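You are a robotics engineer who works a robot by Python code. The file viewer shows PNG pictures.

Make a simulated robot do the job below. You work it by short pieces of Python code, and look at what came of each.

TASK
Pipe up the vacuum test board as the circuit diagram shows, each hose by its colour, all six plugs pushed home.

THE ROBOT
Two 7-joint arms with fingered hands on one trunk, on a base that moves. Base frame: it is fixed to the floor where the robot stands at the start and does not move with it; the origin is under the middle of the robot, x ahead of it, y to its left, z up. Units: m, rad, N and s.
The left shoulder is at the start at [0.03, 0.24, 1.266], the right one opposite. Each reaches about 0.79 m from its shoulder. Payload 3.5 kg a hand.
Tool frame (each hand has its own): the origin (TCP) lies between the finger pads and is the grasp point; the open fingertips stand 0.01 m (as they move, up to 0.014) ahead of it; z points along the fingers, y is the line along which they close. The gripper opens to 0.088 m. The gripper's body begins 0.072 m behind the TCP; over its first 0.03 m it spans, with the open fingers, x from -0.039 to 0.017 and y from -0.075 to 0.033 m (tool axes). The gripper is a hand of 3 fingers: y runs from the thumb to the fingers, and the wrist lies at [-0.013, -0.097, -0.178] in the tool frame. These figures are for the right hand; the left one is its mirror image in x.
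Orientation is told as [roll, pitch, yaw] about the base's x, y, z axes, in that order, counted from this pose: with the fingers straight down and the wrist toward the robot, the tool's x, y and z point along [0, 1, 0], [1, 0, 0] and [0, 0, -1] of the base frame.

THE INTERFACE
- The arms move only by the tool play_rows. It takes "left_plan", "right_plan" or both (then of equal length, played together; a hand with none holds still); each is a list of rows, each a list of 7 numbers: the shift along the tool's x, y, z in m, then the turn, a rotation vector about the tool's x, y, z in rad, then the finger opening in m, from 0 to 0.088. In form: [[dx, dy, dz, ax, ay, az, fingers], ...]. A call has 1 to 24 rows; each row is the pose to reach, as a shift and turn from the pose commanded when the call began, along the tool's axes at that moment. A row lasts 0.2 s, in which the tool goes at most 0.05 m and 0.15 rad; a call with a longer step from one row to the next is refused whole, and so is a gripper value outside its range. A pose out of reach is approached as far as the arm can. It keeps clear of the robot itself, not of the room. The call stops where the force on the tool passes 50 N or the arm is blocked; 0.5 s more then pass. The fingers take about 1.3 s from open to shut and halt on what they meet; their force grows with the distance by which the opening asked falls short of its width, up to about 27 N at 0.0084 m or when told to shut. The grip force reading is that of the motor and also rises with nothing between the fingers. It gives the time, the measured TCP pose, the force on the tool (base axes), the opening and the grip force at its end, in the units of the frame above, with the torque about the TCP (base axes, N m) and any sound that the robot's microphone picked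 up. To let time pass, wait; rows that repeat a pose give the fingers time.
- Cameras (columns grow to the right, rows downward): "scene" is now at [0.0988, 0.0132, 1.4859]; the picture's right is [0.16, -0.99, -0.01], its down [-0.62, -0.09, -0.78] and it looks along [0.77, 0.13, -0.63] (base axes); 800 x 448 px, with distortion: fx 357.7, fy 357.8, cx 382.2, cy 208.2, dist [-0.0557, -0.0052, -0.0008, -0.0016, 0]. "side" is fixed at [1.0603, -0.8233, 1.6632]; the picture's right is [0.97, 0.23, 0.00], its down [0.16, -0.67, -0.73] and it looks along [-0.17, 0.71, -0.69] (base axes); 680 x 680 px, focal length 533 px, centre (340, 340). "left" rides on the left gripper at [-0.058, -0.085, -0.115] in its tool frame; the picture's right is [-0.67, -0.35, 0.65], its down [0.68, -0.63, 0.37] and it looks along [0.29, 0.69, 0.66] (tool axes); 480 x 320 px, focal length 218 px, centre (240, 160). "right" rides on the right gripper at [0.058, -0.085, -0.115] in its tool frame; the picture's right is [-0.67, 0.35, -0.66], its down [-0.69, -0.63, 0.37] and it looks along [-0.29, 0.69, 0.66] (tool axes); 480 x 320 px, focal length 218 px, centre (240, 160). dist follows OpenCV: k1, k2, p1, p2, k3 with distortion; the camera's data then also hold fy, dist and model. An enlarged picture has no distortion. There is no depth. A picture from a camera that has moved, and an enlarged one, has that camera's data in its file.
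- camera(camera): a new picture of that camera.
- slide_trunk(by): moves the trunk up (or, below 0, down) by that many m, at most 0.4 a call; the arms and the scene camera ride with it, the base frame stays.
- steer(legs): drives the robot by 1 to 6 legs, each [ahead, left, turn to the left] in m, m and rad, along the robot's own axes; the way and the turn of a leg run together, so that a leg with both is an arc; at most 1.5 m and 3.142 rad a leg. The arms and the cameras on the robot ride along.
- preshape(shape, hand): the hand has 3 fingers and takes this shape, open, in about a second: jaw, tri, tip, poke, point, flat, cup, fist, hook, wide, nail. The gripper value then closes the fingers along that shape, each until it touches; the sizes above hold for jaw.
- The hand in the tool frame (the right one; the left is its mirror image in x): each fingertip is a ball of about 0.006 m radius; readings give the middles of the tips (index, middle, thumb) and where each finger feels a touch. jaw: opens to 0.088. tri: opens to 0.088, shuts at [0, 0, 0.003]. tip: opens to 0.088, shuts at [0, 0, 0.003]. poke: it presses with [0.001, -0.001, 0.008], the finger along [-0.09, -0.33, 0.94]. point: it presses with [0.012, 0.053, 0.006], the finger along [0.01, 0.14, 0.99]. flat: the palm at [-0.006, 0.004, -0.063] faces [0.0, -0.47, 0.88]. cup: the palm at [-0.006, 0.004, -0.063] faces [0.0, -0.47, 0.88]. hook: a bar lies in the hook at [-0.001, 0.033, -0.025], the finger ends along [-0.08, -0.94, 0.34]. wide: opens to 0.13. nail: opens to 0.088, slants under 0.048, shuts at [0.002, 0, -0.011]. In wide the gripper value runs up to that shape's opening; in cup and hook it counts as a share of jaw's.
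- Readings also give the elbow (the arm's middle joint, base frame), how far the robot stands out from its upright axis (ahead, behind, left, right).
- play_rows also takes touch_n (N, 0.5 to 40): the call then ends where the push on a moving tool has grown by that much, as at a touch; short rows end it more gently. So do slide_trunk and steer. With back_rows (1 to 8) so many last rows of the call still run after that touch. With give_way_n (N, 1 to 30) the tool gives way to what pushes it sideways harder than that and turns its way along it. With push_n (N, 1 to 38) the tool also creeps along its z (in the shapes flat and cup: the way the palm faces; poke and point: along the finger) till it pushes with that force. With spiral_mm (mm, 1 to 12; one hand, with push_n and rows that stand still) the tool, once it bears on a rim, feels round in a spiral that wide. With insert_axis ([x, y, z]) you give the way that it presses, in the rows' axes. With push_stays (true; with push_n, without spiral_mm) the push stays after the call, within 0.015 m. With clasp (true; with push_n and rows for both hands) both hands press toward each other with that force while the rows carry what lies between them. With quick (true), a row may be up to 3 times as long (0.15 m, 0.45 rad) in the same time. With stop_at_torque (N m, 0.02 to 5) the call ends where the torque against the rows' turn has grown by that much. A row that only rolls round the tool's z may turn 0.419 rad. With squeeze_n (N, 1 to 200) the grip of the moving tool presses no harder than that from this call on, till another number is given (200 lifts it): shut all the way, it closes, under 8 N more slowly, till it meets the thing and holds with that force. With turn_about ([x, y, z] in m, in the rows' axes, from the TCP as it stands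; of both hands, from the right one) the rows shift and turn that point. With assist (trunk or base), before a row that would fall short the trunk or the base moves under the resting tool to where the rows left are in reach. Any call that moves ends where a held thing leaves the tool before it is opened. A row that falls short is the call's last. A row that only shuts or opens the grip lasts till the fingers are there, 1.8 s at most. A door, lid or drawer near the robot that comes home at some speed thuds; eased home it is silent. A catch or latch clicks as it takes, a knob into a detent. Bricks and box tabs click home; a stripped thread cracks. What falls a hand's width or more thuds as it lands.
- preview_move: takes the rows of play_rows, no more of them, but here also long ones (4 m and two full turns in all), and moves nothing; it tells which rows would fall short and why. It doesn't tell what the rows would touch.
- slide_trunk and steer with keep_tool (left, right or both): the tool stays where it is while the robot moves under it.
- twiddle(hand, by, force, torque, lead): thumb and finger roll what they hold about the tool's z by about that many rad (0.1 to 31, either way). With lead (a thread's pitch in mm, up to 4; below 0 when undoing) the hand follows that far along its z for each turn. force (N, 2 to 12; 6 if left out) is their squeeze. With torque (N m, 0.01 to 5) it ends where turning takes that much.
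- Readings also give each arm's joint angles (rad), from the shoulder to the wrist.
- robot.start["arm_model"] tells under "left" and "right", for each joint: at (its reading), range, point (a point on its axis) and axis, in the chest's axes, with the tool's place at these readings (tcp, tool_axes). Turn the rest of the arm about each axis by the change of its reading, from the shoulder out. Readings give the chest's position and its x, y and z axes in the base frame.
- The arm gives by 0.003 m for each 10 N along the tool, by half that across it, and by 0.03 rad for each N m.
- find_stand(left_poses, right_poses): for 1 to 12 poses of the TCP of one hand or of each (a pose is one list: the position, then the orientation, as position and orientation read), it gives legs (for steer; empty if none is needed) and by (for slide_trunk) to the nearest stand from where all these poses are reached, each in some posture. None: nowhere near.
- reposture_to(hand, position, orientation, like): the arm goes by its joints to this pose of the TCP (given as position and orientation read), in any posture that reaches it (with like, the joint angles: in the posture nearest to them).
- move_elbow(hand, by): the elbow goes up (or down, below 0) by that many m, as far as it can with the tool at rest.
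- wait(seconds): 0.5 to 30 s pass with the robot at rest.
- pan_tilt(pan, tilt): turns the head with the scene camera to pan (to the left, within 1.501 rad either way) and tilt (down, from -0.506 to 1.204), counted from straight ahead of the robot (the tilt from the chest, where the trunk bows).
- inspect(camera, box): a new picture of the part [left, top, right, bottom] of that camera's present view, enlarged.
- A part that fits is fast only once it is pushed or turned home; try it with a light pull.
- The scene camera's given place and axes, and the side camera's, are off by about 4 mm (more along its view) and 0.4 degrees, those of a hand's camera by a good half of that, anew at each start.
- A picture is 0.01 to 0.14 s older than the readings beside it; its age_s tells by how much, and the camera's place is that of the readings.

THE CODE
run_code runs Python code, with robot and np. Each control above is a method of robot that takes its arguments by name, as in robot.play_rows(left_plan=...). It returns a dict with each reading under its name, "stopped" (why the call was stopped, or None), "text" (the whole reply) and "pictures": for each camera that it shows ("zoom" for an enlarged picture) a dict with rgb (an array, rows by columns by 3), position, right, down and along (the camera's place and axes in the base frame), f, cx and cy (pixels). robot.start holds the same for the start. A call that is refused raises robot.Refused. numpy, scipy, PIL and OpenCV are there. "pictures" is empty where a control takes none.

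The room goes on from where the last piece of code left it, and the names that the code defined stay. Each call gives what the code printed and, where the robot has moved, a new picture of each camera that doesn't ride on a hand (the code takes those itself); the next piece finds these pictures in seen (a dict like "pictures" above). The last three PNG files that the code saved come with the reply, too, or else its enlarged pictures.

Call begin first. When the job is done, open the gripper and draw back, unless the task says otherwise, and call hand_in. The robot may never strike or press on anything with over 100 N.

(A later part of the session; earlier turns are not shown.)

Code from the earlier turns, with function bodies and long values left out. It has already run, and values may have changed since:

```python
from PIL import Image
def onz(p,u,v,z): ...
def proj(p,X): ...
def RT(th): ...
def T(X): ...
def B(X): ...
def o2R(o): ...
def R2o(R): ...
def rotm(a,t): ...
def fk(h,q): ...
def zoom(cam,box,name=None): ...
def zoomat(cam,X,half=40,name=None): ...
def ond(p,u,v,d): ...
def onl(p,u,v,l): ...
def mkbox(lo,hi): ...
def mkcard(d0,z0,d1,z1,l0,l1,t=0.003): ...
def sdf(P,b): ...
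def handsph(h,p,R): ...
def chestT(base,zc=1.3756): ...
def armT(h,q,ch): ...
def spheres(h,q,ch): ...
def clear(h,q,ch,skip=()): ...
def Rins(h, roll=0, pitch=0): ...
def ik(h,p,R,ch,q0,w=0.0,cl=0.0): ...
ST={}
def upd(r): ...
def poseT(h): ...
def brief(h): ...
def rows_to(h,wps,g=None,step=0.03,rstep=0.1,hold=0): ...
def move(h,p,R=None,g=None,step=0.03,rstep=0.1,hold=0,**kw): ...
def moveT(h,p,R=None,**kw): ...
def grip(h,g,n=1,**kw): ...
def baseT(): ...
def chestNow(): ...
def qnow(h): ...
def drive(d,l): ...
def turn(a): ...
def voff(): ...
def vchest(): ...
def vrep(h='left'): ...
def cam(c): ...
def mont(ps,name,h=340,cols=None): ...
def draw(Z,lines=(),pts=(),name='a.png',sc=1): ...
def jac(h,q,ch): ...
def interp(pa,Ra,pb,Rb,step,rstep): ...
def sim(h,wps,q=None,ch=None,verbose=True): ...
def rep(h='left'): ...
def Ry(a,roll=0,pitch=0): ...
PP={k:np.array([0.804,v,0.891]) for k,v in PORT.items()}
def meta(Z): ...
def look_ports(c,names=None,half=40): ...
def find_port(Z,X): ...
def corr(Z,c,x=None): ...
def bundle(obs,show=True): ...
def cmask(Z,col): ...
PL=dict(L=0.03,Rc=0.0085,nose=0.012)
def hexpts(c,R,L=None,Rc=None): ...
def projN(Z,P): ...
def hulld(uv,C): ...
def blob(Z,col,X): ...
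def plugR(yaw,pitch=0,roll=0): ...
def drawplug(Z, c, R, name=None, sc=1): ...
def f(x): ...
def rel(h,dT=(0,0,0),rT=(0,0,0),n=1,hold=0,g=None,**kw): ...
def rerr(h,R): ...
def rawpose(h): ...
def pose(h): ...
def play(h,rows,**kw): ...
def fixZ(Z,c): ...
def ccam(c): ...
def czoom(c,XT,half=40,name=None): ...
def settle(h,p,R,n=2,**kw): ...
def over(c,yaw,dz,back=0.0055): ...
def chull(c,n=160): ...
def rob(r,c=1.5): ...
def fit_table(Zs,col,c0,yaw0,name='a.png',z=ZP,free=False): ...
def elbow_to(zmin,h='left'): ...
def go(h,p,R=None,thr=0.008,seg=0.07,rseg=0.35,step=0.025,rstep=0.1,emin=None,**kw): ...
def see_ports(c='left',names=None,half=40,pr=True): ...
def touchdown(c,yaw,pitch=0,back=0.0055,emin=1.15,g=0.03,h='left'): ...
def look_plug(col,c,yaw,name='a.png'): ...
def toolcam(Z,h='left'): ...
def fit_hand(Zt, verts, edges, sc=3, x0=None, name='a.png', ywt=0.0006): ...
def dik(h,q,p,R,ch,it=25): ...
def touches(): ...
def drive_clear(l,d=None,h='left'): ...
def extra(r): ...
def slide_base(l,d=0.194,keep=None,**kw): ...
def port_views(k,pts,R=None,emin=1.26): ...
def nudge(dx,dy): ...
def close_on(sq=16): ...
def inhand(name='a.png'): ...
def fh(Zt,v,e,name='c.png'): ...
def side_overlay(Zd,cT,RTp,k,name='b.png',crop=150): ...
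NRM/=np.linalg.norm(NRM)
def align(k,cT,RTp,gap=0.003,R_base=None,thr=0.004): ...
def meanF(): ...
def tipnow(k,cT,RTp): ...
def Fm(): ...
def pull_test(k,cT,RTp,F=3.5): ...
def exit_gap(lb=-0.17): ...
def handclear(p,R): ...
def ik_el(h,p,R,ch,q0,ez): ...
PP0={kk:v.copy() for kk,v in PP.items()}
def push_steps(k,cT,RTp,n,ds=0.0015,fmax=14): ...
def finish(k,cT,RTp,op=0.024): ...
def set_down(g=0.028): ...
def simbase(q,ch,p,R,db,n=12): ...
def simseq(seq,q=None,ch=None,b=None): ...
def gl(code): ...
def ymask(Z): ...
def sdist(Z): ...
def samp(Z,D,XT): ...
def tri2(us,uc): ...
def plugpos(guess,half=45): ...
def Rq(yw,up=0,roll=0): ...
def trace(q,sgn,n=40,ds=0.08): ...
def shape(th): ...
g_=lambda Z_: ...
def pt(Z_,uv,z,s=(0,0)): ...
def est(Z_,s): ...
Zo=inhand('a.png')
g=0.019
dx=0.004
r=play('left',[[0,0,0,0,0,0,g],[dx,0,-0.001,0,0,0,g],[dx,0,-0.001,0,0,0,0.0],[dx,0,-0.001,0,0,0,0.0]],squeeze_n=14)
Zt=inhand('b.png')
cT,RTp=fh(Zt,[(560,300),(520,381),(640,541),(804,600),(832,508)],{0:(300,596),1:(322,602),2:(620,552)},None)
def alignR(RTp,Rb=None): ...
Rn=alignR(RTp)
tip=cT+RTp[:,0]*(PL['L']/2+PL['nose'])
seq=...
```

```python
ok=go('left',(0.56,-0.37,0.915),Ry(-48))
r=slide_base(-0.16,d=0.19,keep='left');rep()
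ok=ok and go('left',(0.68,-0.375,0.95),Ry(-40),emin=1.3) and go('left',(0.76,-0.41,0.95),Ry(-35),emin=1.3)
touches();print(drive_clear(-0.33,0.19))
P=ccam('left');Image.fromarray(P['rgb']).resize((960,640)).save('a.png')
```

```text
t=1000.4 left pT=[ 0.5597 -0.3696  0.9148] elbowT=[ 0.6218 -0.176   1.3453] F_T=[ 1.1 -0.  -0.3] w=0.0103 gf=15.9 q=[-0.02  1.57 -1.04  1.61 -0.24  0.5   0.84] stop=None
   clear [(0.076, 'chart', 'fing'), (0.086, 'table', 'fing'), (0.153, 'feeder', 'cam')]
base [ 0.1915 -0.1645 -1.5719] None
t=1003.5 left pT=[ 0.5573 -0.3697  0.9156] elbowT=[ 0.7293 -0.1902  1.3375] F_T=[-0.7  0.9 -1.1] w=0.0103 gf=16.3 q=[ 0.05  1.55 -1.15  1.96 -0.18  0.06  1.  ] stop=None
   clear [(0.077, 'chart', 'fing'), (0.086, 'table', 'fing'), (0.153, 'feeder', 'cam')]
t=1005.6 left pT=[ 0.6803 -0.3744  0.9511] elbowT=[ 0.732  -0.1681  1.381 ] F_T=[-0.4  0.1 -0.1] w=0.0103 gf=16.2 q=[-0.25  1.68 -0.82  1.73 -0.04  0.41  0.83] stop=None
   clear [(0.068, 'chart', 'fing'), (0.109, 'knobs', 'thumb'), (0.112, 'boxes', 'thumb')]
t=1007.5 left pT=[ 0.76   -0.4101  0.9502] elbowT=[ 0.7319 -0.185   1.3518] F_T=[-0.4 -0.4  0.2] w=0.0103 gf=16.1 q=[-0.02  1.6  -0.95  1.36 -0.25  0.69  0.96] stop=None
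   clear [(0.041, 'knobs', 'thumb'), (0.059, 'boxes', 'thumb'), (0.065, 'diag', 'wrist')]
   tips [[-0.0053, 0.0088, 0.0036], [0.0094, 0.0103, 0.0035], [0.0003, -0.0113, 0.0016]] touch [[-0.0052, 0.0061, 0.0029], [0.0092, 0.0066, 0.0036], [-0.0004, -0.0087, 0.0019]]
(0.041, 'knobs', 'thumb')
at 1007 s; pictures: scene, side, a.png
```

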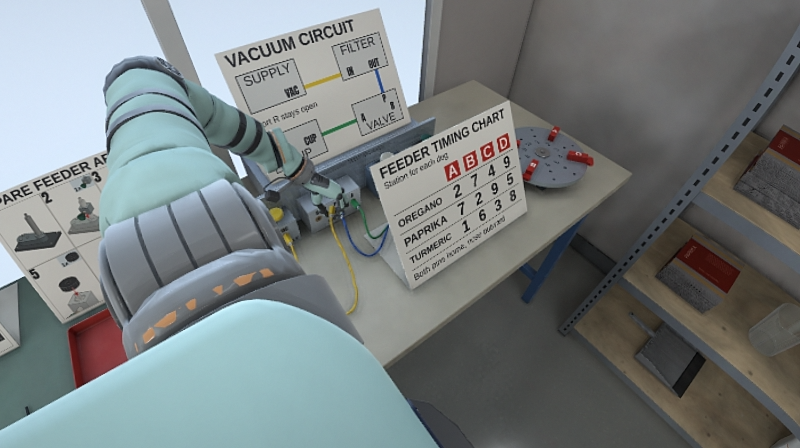

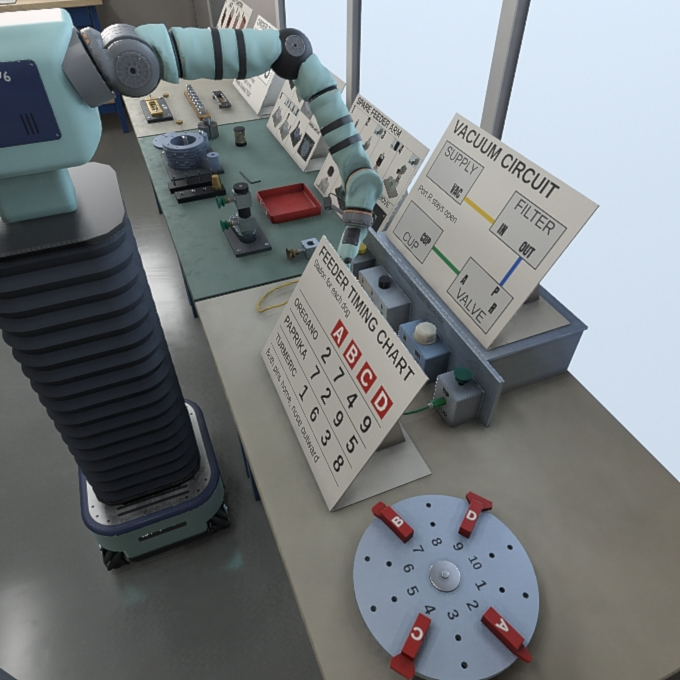

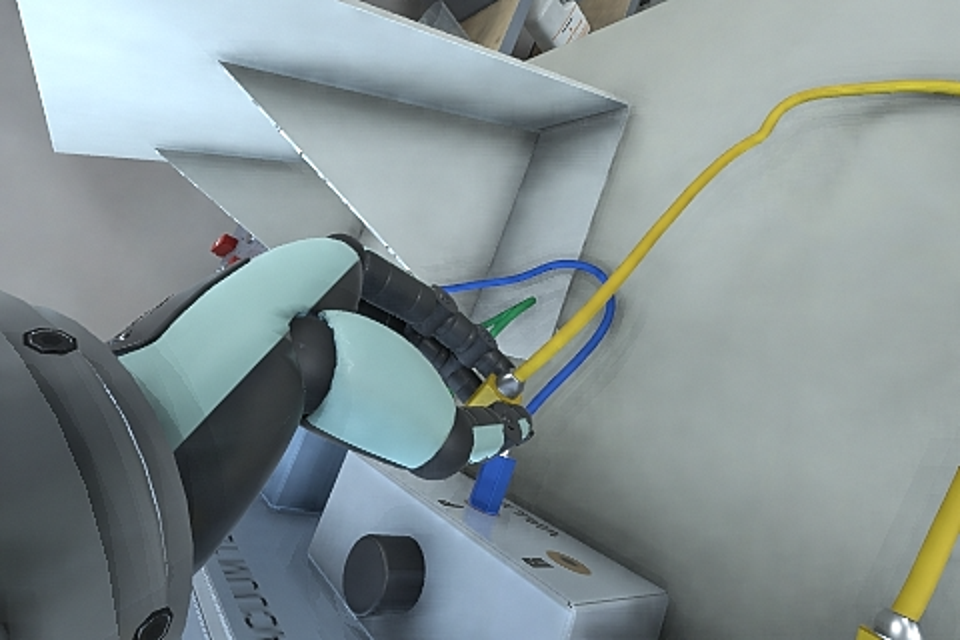

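```python
r=slide_base(-0.33,d=0.19,touch_n=5);rep();touches()
PP['IN']=PP0['IN'].copy()
seq=[('a',(0.767,-0.60,0.94),Ry(-18)),('a',PP0['IN']+[-0.038,-0.022,0.02],Rq(-4,0)),('a',PP0['IN']+[-0.036,0,0.004],Rq(0,2)),('a',PP0['IN']+[-0.031,0,0.001],Rq(0,3)),('a',PP0['IN']+[-0.016,0,0.0],Rq(0,3))]
simseq(seq)
P=ccam('left');Image.fromarray(P['rgb']).resize((960,640)).save('a.png')
```

```text
base [ 0.1868 -0.3267 -1.5749] None
t=1011.2 left pT=[ 0.7574 -0.5767  0.9496] elbowT=[ 0.7273 -0.3498  1.3532] F_T=[ 0.3 -0.2 -0.8] w=0.0103 gf=15.9 q=[-0.03  1.6  -0.95  1.36 -0.25  0.69  0.96] stop=None
   clear [(0.042, 'knobs', 'thumb'), (0.052, 'prop', 'fing'), (0.058, 'chart', 'cam')]
   tips [[-0.0053, 0.0088, 0.0036], [0.0094, 0.0103, 0.0035], [0.0003, -0.0113, 0.0016]] touch [[-0.0047, 0.0065, 0.0028], [0.0092, 0.0072, 0.0028], [-0.0004, -0.0084, 0.0016]]
a base [ 0.19 -0.33] tcp [ 0.767 -0.6    0.94 ] q [-0.01  1.57 -0.94  1.39 -0.09  0.42  1.19] elbz 1.34 (0.036, 'knobs', 'thumb') 0.0002
a base [ 0.19 -0.33] tcp [ 0.773 -0.625  0.915] q [ 0.08  1.48 -1.01  1.35  0.    0.2   1.38] elbz 1.32 (0.027, 'boxes', 'fing') 0.0001
a base [ 0.19 -0.33] tcp [ 0.775 -0.603  0.899] q [-0.09  1.44 -0.84  1.39  0.06  0.08  1.34] elbz 1.31 (0.021, 'boxes', 'fing') 0.0
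a base [ 0.19 -0.33] tcp [ 0.78  -0.603  0.896] q [-0.09  1.42 -0.84  1.37  0.05  0.08  1.33] elbz 1.3 (0.016, 'boxes', 'fing') 0.0001
a base [ 0.19 -0.33] tcp [ 0.795 -0.603  0.895] q [-0.06  1.42 -0.87  1.3   0.04  0.14  1.32] elbz 1.3 (0.001, 'boxes', 'fing') 0.0001
at 1011 s; pictures: scene, side, a.png
```

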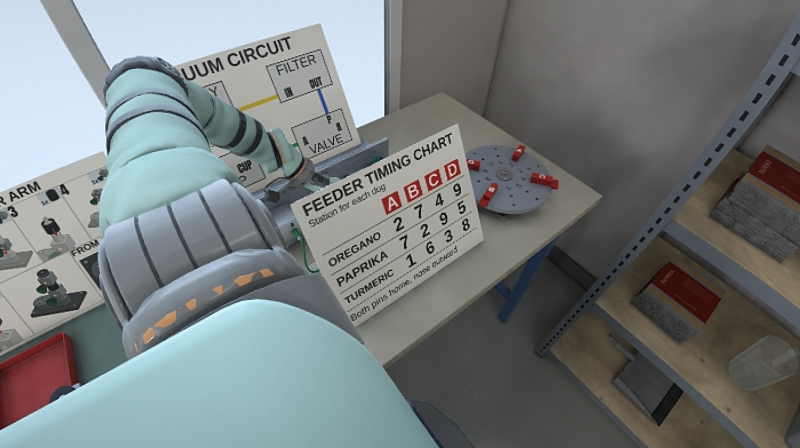

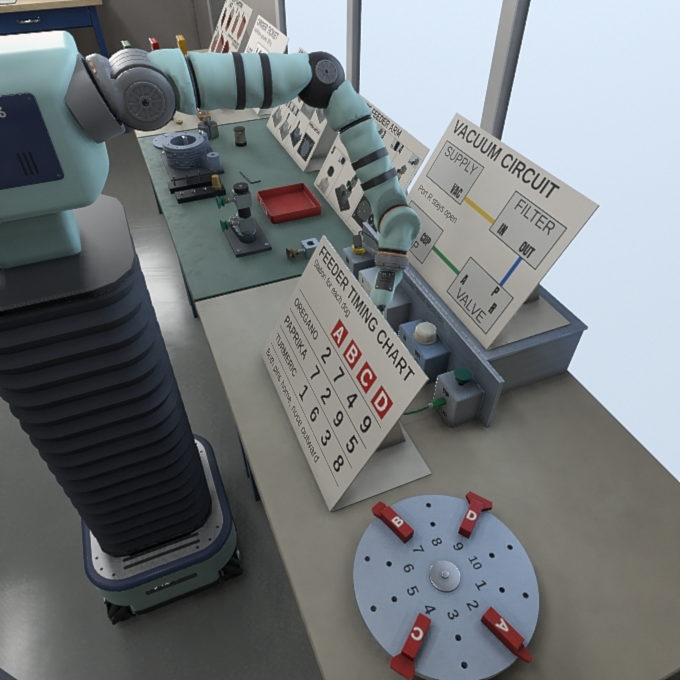

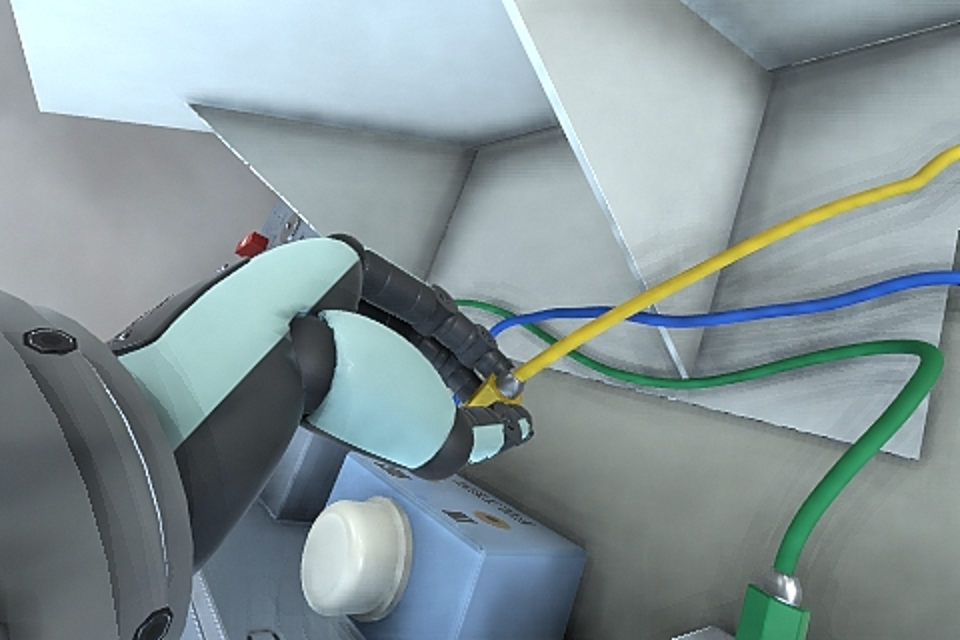

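```python
ok=go('left',(0.767,-0.60,0.94),Ry(-18),emin=1.3);see_ports(names=['IN'])
for dp in ([-0.039,-0.026,0.026],[-0.037,-0.022,0.02],[-0.039,-0.018,0.012]):
    ok=ok and go('left',PP0['IN']+dp,Rq(-3,1),emin=1.29,step=0.012);see_ports(names=['IN'])
ok=ok and go('left',PP0['IN']+[-0.037,0,0.003],Rq(0,2),emin=1.29,step=0.012)
touches();print(ST['left_gripper_width'])
P=ccam('left');Image.fromarray(P['rgb']).resize((960,640)).save('a.png')
Zt=inhand('b.png')
```

```text
t=1013.2 left pT=[ 0.7665 -0.5998  0.94  ] elbowT=[ 0.7292 -0.3504  1.3447] F_T=[ 0.4  0.3 -1.2] w=0.0103 gf=15.6 q=[-0.01  1.57 -0.94  1.39 -0.08  0.42  1.19] stop=None
   clear [(0.038, 'knobs', 'thumb'), (0.04, 'chart', 'cam'), (0.053, 'boxes', 'thumb')]
     left IN off(l,z) mm [-1.5 -0.9] r 8.49 ray [ 0.36 -0.51 -0.78]
t=1014.3 left pT=[ 0.7733 -0.6285  0.9208] elbowT=[ 0.7261 -0.3641  1.3293] F_T=[-0.1  0.6  0.6] w=0.01 gf=16.1 q=[ 0.08  1.5  -1.01  1.39  0.03  0.16  1.4 ] stop=None
   clear [(0.024, 'prop', 'cam'), (0.03, 'chart', 'cam'), (0.032, 'boxes', 'fing')]
     left IN off(l,z) mm [-2.2 -1.9] r 8.87 ray [ 0.52 -0.36 -0.78]
t=1014.8 left pT=[ 0.7739 -0.6245  0.9142] elbowT=[ 0.7261 -0.3602  1.3204] F_T=[0.9 0.1 0.4] w=0.01 gf=16.2 q=[ 0.05  1.49 -0.98  1.38  0.03  0.15  1.38] stop=None
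   clear [(0.024, 'prop', 'cam'), (0.028, 'boxes', 'fing'), (0.032, 'chart', 'fore6')]
     left IN off(l,z) mm [-0.4  3.1] r 8.61 ray [ 0.52 -0.39 -0.76]
t=1015.5 left pT=[ 0.7724 -0.6206  0.9067] elbowT=[ 0.7248 -0.3622  1.3152] F_T=[ 0.1 -0.6  0.2] w=0.0104 gf=15.7 q=[ 0.04  1.47 -0.98  1.36  0.03  0.15  1.37] stop=None
   clear [(0.022, 'prop', 'cam'), (0.027, 'boxes', 'fing'), (0.029, 'chart', 'fore5')]
     left IN off(l,z) mm [-1.2 -1.2] r 8.87 ray [ 0.54 -0.41 -0.73]
t=1016.2 left pT=[ 0.7751 -0.6027  0.8979] elbowT=[ 0.7233 -0.3422  1.3097] F_T=[ 0.9 -0.  -0.1] w=0.01 gf=15.7 q=[-0.08  1.44 -0.85  1.38  0.06  0.09  1.34] stop=None
   clear [(0.022, 'boxes', 'fing'), (0.023, 'chart', 'fore5'), (0.025, 'prop', 'cam')]
   tips [[-0.0054, 0.0105, 0.0023], [0.0087, 0.0097, 0.0027], [-0.0016, -0.0112, 0.0024]] touch [[-0.0057, 0.007, 0.002], [0.0096, 0.0065, 0.0031], [-0.001, -0.0069, 0.0025]]
0.01
at 1016 s; pictures: scene, side, a.png, b.png
```

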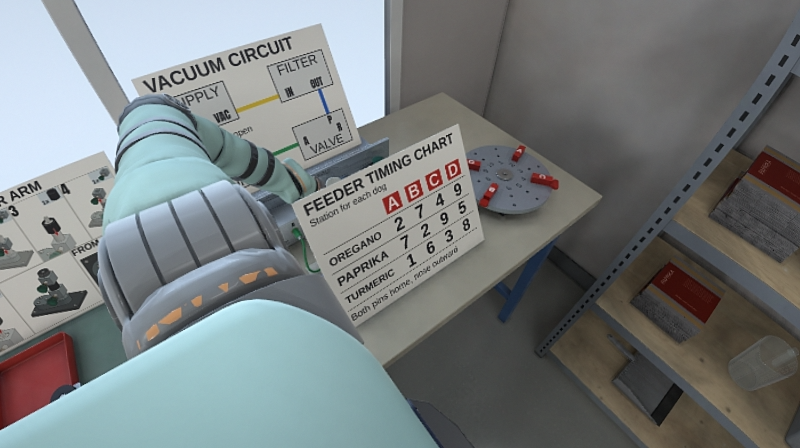

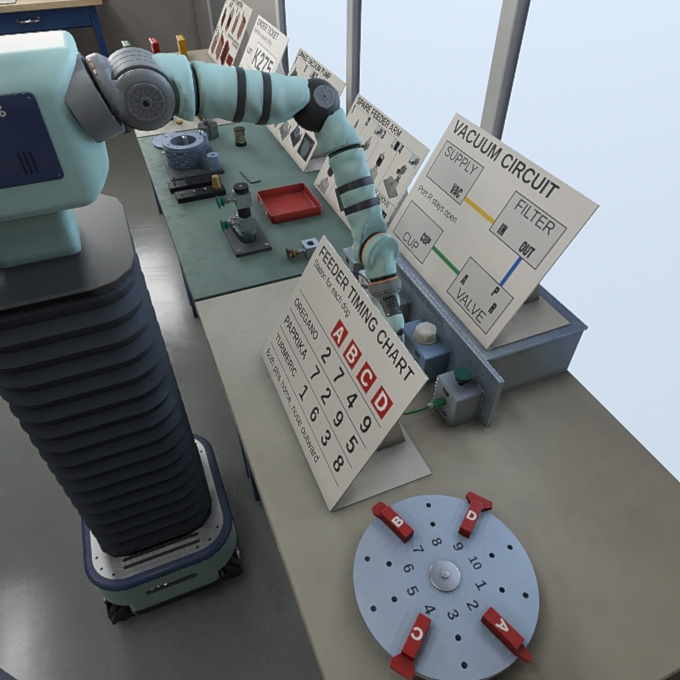

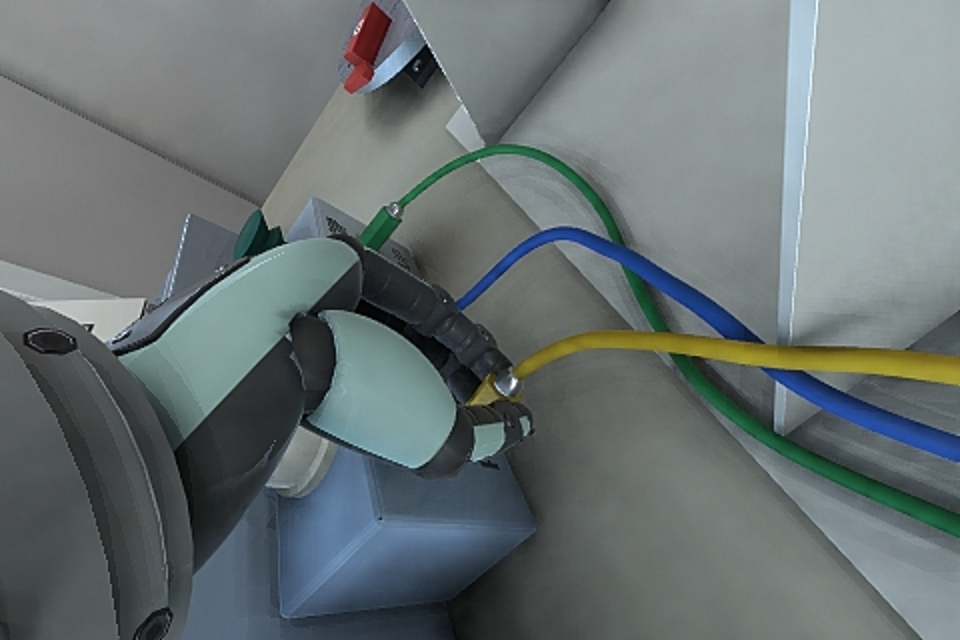

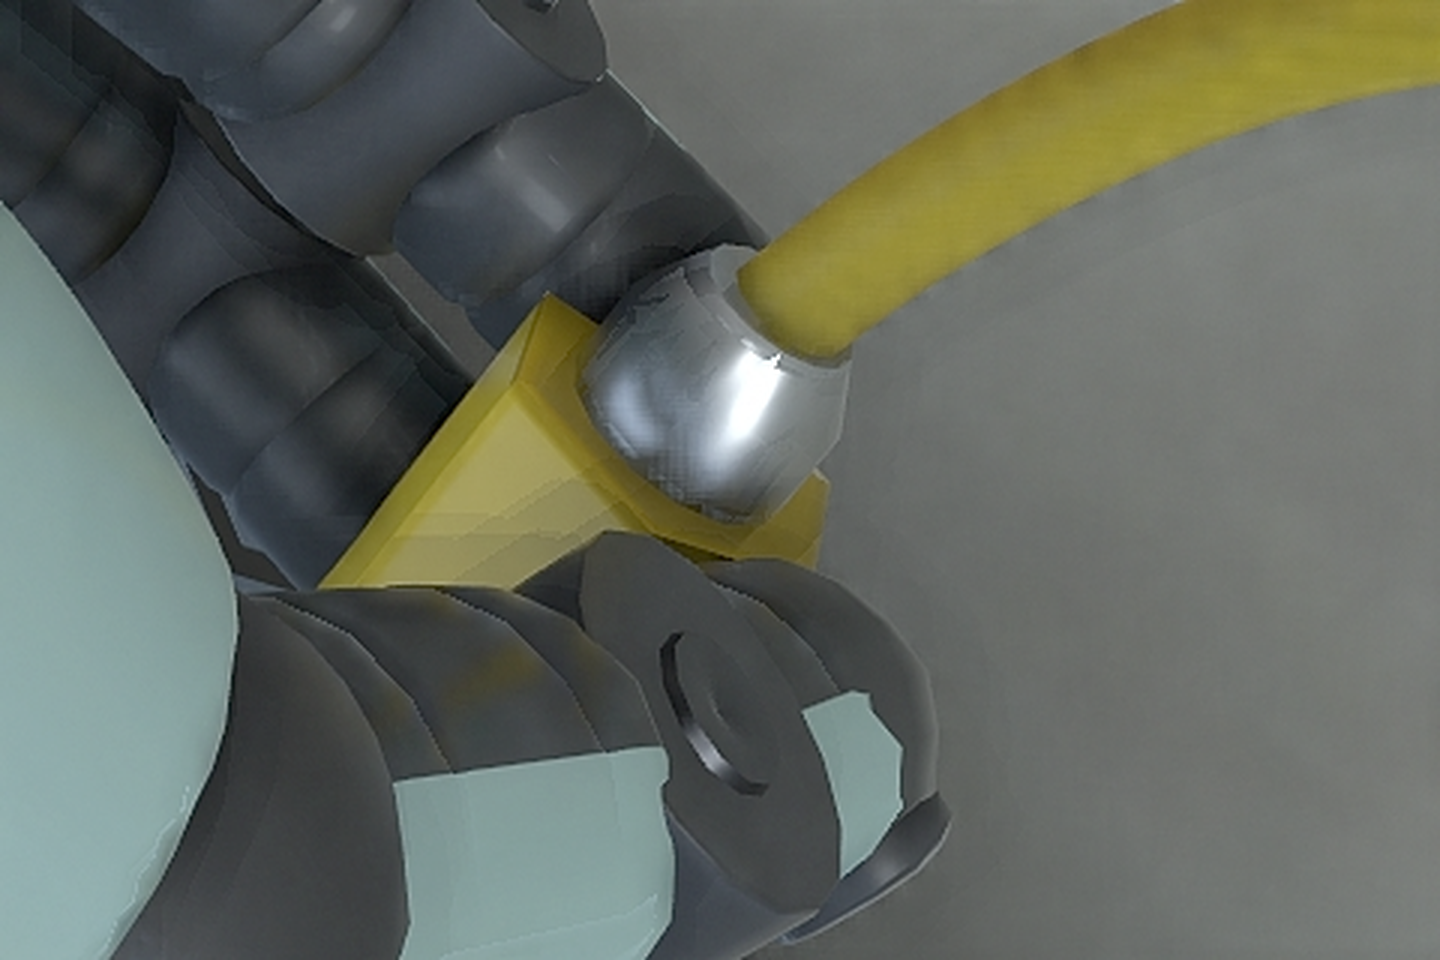

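```python
cT,RTp=fh(Zt,[(548,292),(516,381),(646,530),None,(829,484)],{0:(318,586),1:(345,586)},'c.png')
PP['IN']=PP0['IN']+[0,-0.0015,-0.0002]
a=Rq(0,3.5)@RTp[:,0];print('axis before yaw fix',a.round(3))
Rn=Rq(np.degrees(np.arctan2(NRM[1],NRM[0])-np.arctan2(a[1],a[0])),3.5)
tip=cT+RTp[:,0]*(PL['L']/2+PL['nose']);pt_=PP['IN']-NRM*0.003-Rn@tip
print(sim('left',[(pt_,Rn),(pt_+NRM*0.015,Rn)]))
ok=go('left',pt_,Rn,thr=0.012,step=0.005,rstep=0.03)
if ok:
    for i in range(3): moveT('left',pt_,Rn)
    tipnow('IN',cT,RTp)
```

```text
centre [ 0.006  -0.0005  0.0019] yaw,pitch,roll [ -1.9  -9.  339.9] tip [ 0.0287 -0.0012  0.0055] res [ 0.2 -1.  -1.1 -1.5 -0.5  0.2 -0.1  1.2  0.8 -1.7  0.4]
axis before yaw fix [ 0.995  0.033 -0.096]
   sim [ 0.7794 -0.6045  0.8981] q [-0.06  1.43 -0.87  1.36  0.04  0.1   1.32] elb [ 0.723 -0.344  1.305] (0.018, 'boxes', 'fing') 0.0001
   sim [ 0.7944 -0.6044  0.8981] q [-0.03  1.42 -0.89  1.29  0.02  0.16  1.31] elb [ 0.723 -0.348  1.303] (0.003, 'boxes', 'fing') 0.0
(array([-0.0326,  1.4249, -0.8949,  1.2902,  0.0248,  0.1609,  1.3094]), (0.003, 'boxes', 'fing'), np.float64(0.00011343743504626203))
t=1017.1 left pT=[ 0.7795 -0.6044  0.8984] elbowT=[ 0.7202 -0.3397  1.3083] F_T=[0.  0.4 0.5] w=0.01 gf=15.9 q=[-0.09  1.44 -0.84  1.38  0.04  0.09  1.31] stop=None
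   clear [(0.019, 'boxes', 'fing'), (0.024, 'chart', 'fore5'), (0.026, 'knobs', 'palm2')]
   tip-port mm [-3.2  0.3  0. ] axis [ 0.995  0.008 -0.098] F [-0.  -0.2 -0.3] Tq [ 0.    0.04 -0.06] w 0.0097
at 1019 s; pictures: scene, side, c.png
```

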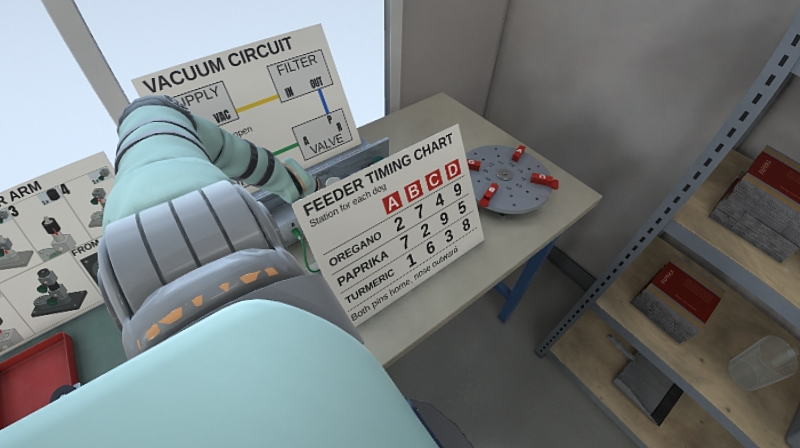

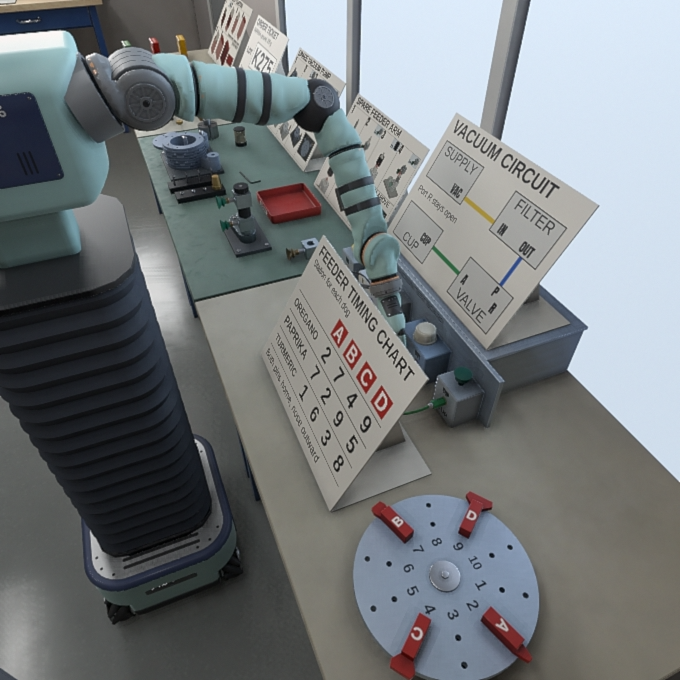

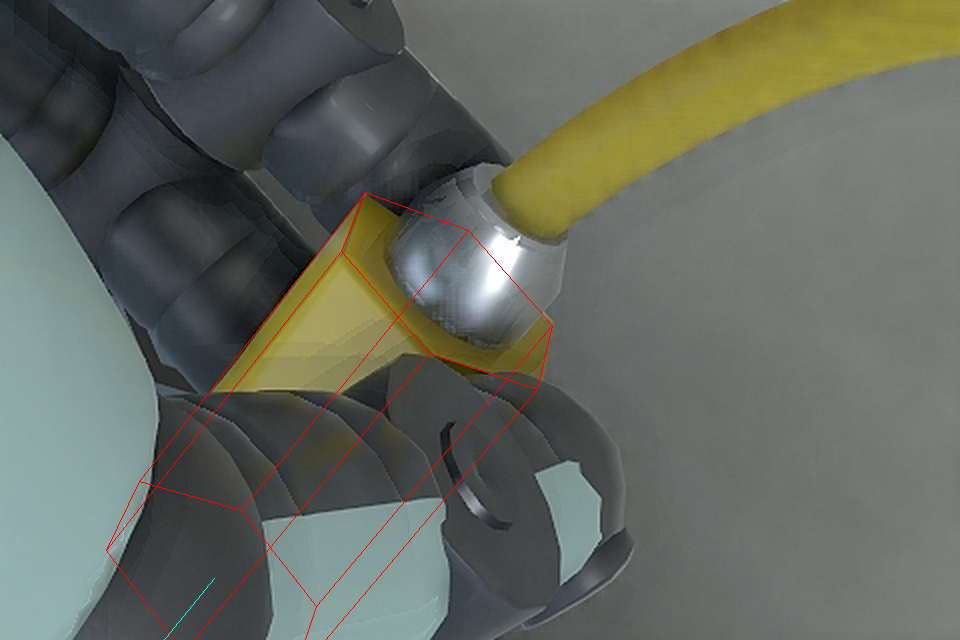

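```python
r=rel('left',NRM*0.009+np.array([0,-0.0004,-0.0006]),n=12,touch_n=3);tipnow('IN',cT,RTp)
snap=push_steps('IN',cT,RTp,2,fmax=7);rep()
Zt=inhand('b.png')
```

```text
> stopped in row 8 (left hand): the force on the tool changed by as much as was asked; the commanded pose now lies on the row's line, as far along as the tool got
   tip-port mm [-0.4  1.1  0.3] axis [ 0.995  0.01  -0.095] F [-1.5  1.1  0. ] Tq [-0.   -0.02  0.02] w 0.01
   tip-port mm [0.6 1.1 0.2] axis [ 0.995  0.009 -0.1  ] F [-2.4  1.   1. ] Tq [-0.02  0.01  0.04] w 0.0101
   tip-port mm [2.2 0.8 0.3] axis [ 0.995  0.009 -0.1  ] F [-4.5  1.   0.9] Tq [0.01 0.01 0.  ] w 0.0101
t=1025.5 left pT=[ 0.7846 -0.6038  0.8985] elbowT=[ 0.7209 -0.3431  1.3071] F_T=[-4.7  0.3  1. ] w=0.0101 gf=15.2 q=[-0.07  1.43 -0.85  1.35  0.04  0.11  1.31] stop=None
   clear [(0.014, 'boxes', 'fing'), (0.021, 'knobs', 'palm2'), (0.027, 'chart', 'fore5')]
at 1026 s; pictures: scene, side, b.png
```

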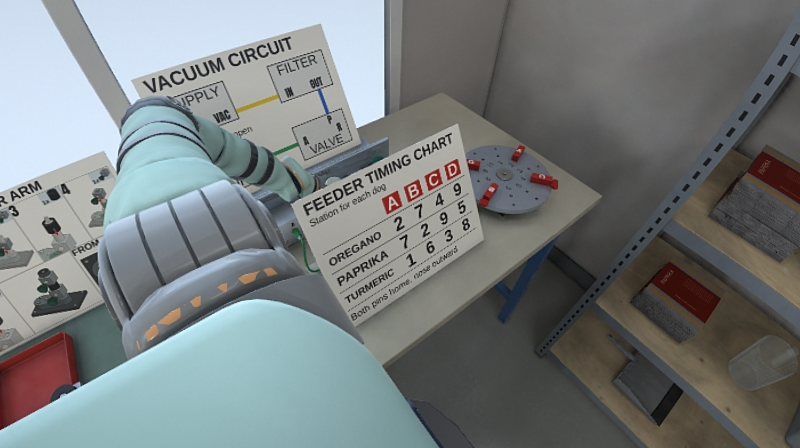

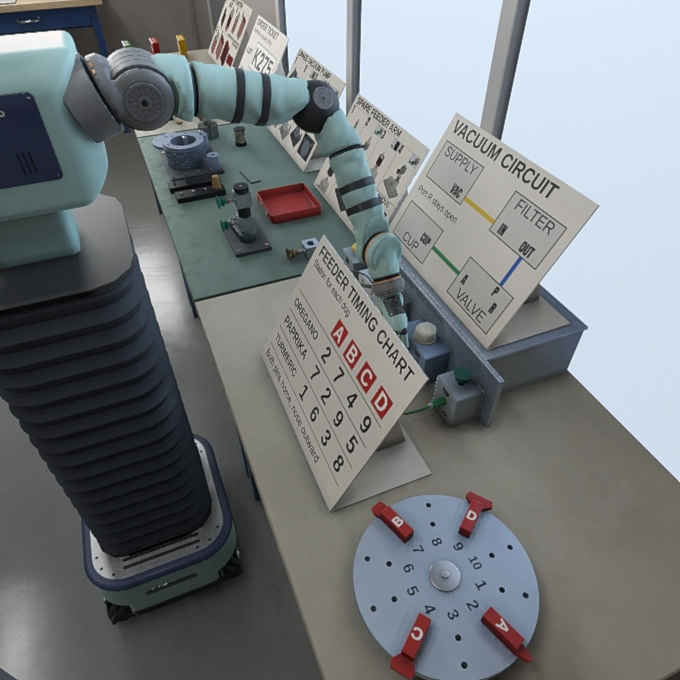

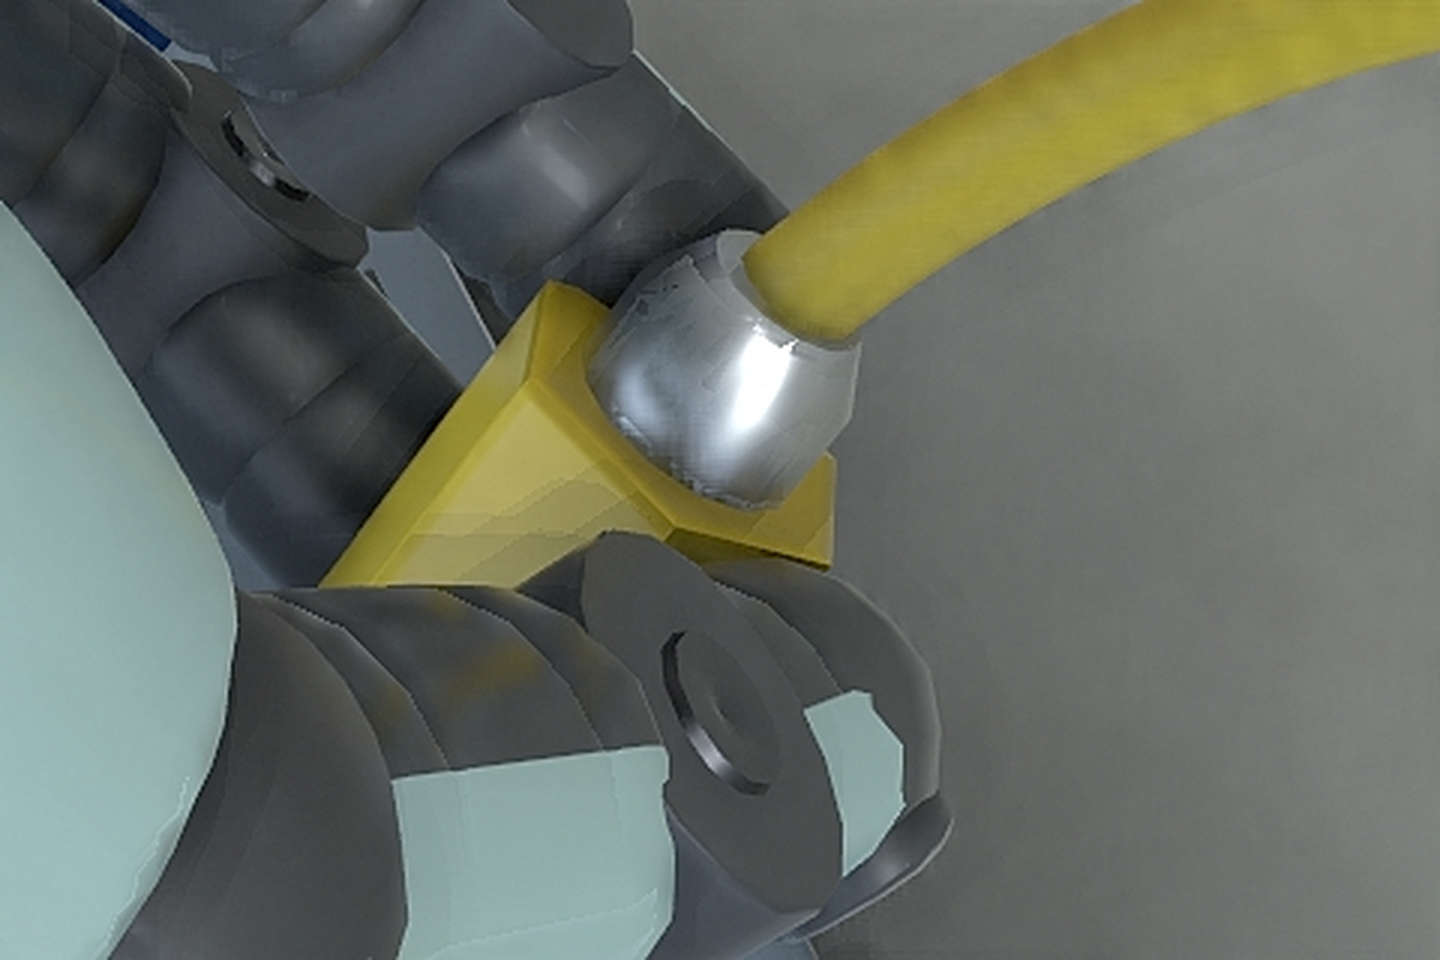

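```python
cT2,RTp2=fh(Zt,[(548,281),(528,378),(675,527),(831,567),(835,460)],{0:(322,585),1:(385,585)},'c.png')
tipnow('IN',cT2,RTp2)
P=ccam('left');Image.fromarray(P['rgb']).resize((960,640)).save('a.png')
```

```text
centre [ 0.0056 -0.0008  0.0013] yaw,pitch,roll [ -3.2  -9.6 333.7] tip [ 0.0282 -0.0021  0.0051] res [-0.4  0.8  1.1  1.5  1.2  0.8  0.7 -0.8 -0.3 -0.6 -1.2  2.5  0.1]
   tip-port mm [1.7 1.7 0.6] axis [ 0.993  0.032 -0.11 ] F [-4.5  1.   0.9] Tq [0.01 0.01 0.  ] w 0.0101
at 1026 s; pictures: c.png, a.png
```

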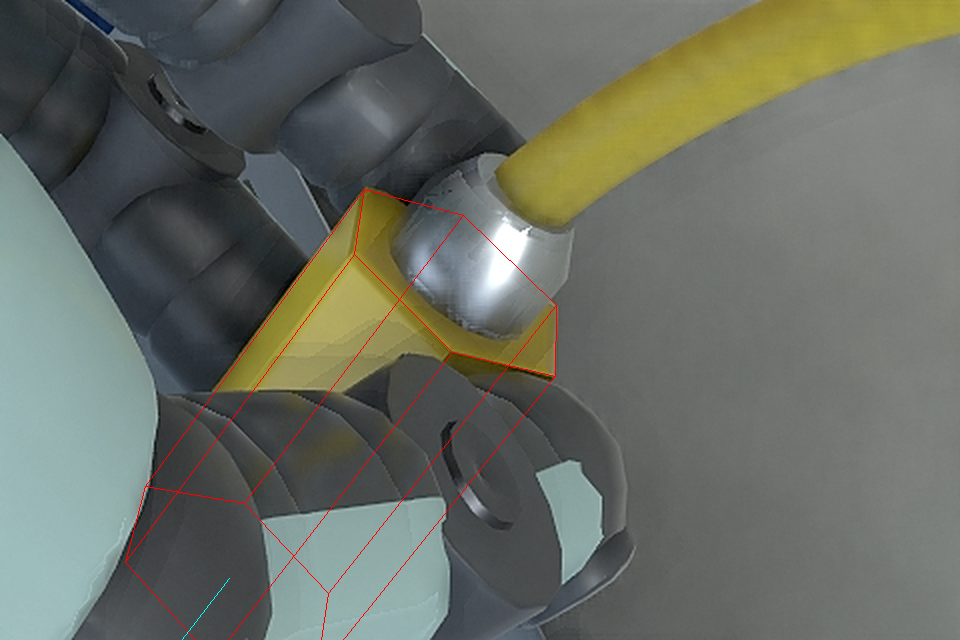

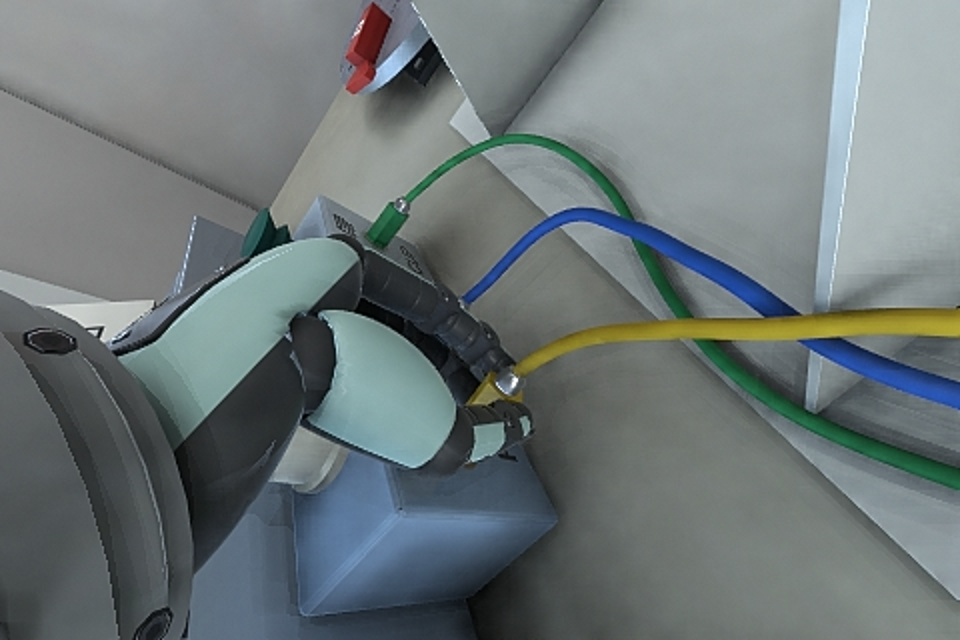

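```python
cT,RTp=cT2,RTp2
for i in range(3):
    r=rel('left',NRM*0.0013+np.array([0,0.0003,-0.0006]),n=1,hold=3);tipnow('IN',cT,RTp)
    if np.linalg.norm(Fm())>9 or r['stopped']: break
rep();Zt=inhand('b.png')
```

```text
tip-port mm [ 2.7  1.5 -0.1] axis [ 0.993  0.032 -0.11 ] F [-5.   0.8  0.9] Tq [-0.01 -0.02 -0.01] w 0.0099
   tip-port mm [ 3.6  1.7 -0.6] axis [ 0.993  0.032 -0.11 ] F [-6.1  0.8  1.5] Tq [ 0.01 -0.03 -0.01] w 0.0096
   tip-port mm [ 4.5  1.8 -1.1] axis [ 0.993  0.032 -0.11 ] F [-7.9  0.2  1.4] Tq [ 0.04 -0.01  0.  ] w 0.01
t=1028.3 left pT=[ 0.7874 -0.6036  0.8968] elbowT=[ 0.7228 -0.3473  1.3039] F_T=[-8.8  1.2  1.8] w=0.01 gf=16.2 q=[-0.06  1.42 -0.86  1.33  0.04  0.13  1.31] stop=None
   clear [(0.012, 'boxes', 'fing'), (0.019, 'knobs', 'palm2'), (0.028, 'chart', 'fore5')]
at 1028 s; pictures: scene, side, b.png
```

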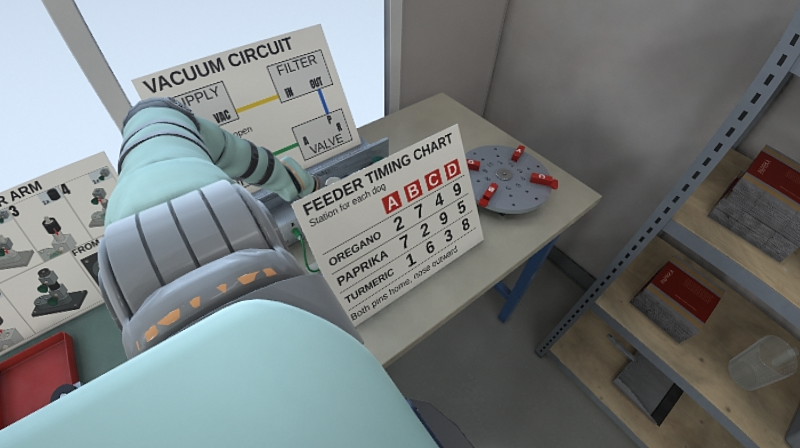

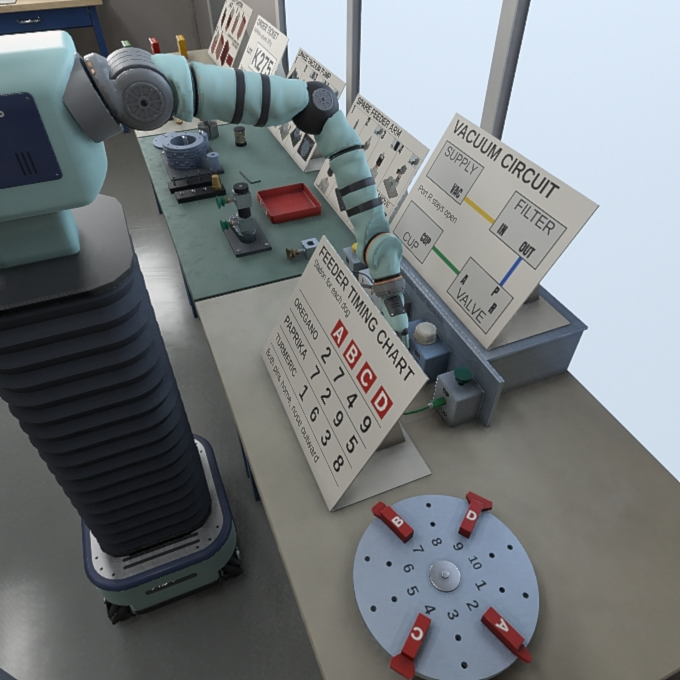

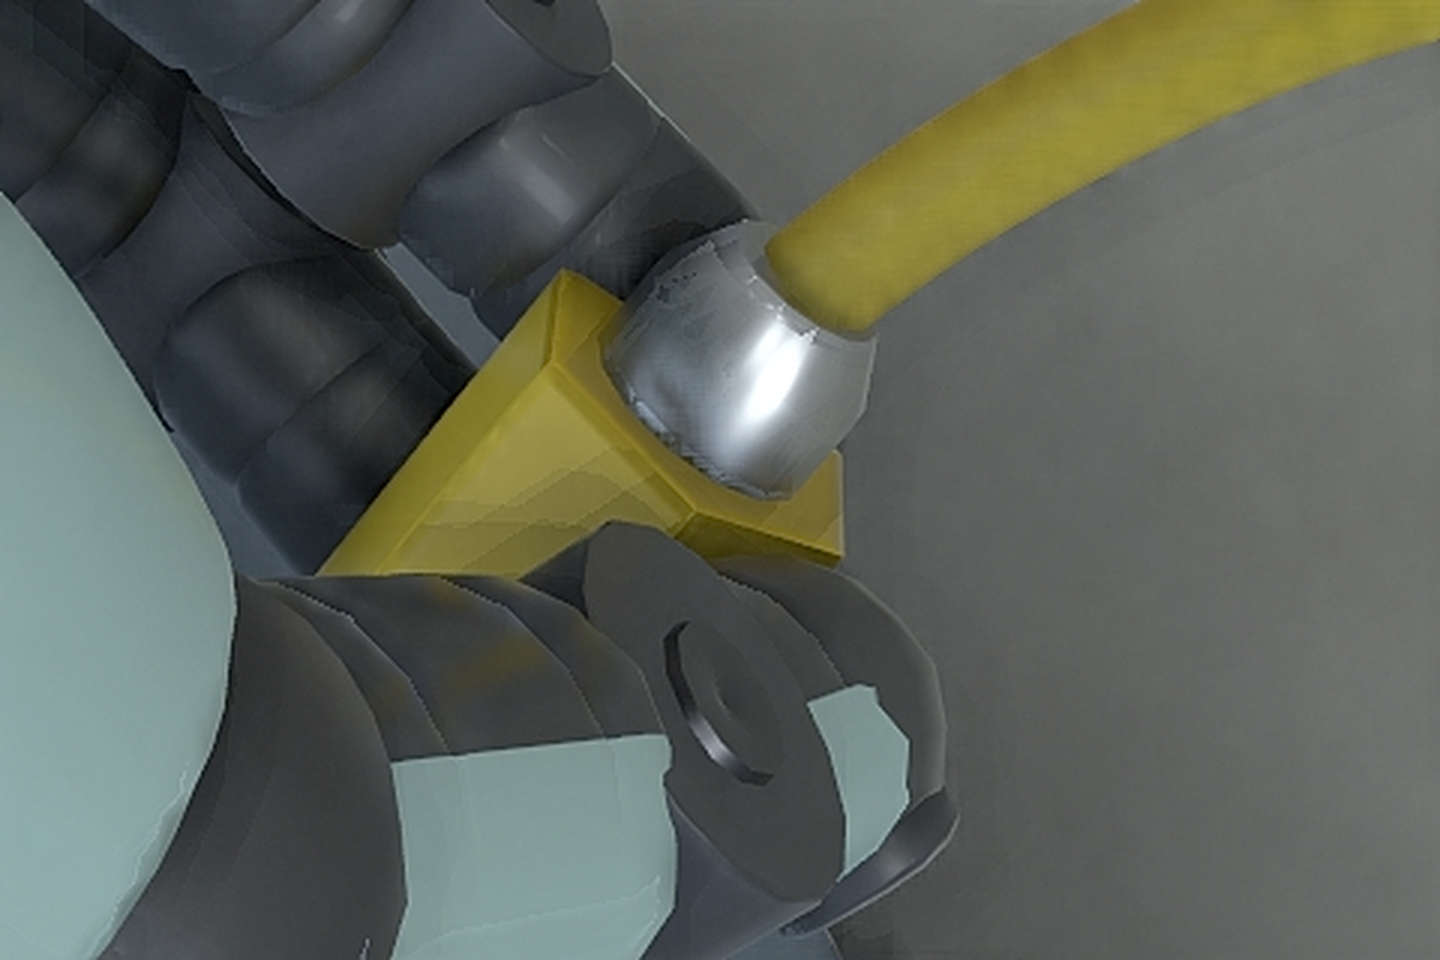

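```python
cT,RTp=fh(Zt,[(566,268),(551,364),(696,514),(843,558),(841,452)],{0:(316,574),1:(385,574),2:(674,538)},'c.png')
tipnow('IN',cT,RTp)
p,R=poseT('left');R2=rotm(np.array([0,1.,0]),-0.052)@R
q_,w_,e_=sim('left',[(p,R2)]);print(clear('left',q_,chestNow())[:4])
if [x for x in clear('left',q_,chestNow()) if x[1] in('chart','prop')][0][0]>0.015:
    for i in range(2):
        r=rel('left',(0,0,0),rT=(0,-0.026,0),n=1,hold=2);tipnow('IN',cT,RTp)
    rep();Zt=inhand('b.png')
```

```text
centre [ 0.0057 -0.0001  0.0016] yaw,pitch,roll [ -2.7  -7.2 333.3] tip [ 0.0285 -0.0012  0.0044] res [-1.1  0.1  0.1  0.1  0.   0.2  0.4 -0.6  0.3  0.1 -0.9  1.9 -1.2  1.1]
   tip-port mm [ 4.6  0.9 -0.4] axis [ 0.997  0.024 -0.068] F [-7.9  0.2  1.4] Tq [ 0.04 -0.01  0.  ] w 0.01
   sim [ 0.7874 -0.6036  0.8968] q [-0.08  1.41 -0.84  1.35  0.04  0.05  1.3 ] elb [ 0.721 -0.34   1.301] (0.012, 'boxes', 'fing') 0.0
[(0.012, 'boxes', 'fing'), (0.02, 'knobs', 'palm2'), (0.022, 'chart', 'fore5'), (0.028, 'prop', 'cam')]
   tip-port mm [4.5 0.7 0.5] axis [ 0.999  0.024 -0.045] F [-7.3  0.3  1.1] Tq [-0.01  0.01 -0.02] w 0.0101
   tip-port mm [4.4 0.8 1.3] axis [ 1.     0.021 -0.018] F [-7.1  0.6  0.6] Tq [ 0.   -0.01  0.  ] w 0.0101
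t=1029.7 left pT=[ 0.7871 -0.6038  0.897 ] elbowT=[ 0.7219 -0.3439  1.3026] F_T=[-7.4  1.2  1.3] w=0.0101 gf=16.3 q=[-0.08  1.43 -0.84  1.37  0.05  0.04  1.31] stop=None
   clear [(0.013, 'boxes', 'fing'), (0.022, 'chart', 'fore5'), (0.022, 'knobs', 'palm2')]
at 1030 s; pictures: scene, side, c.png, b.png
```

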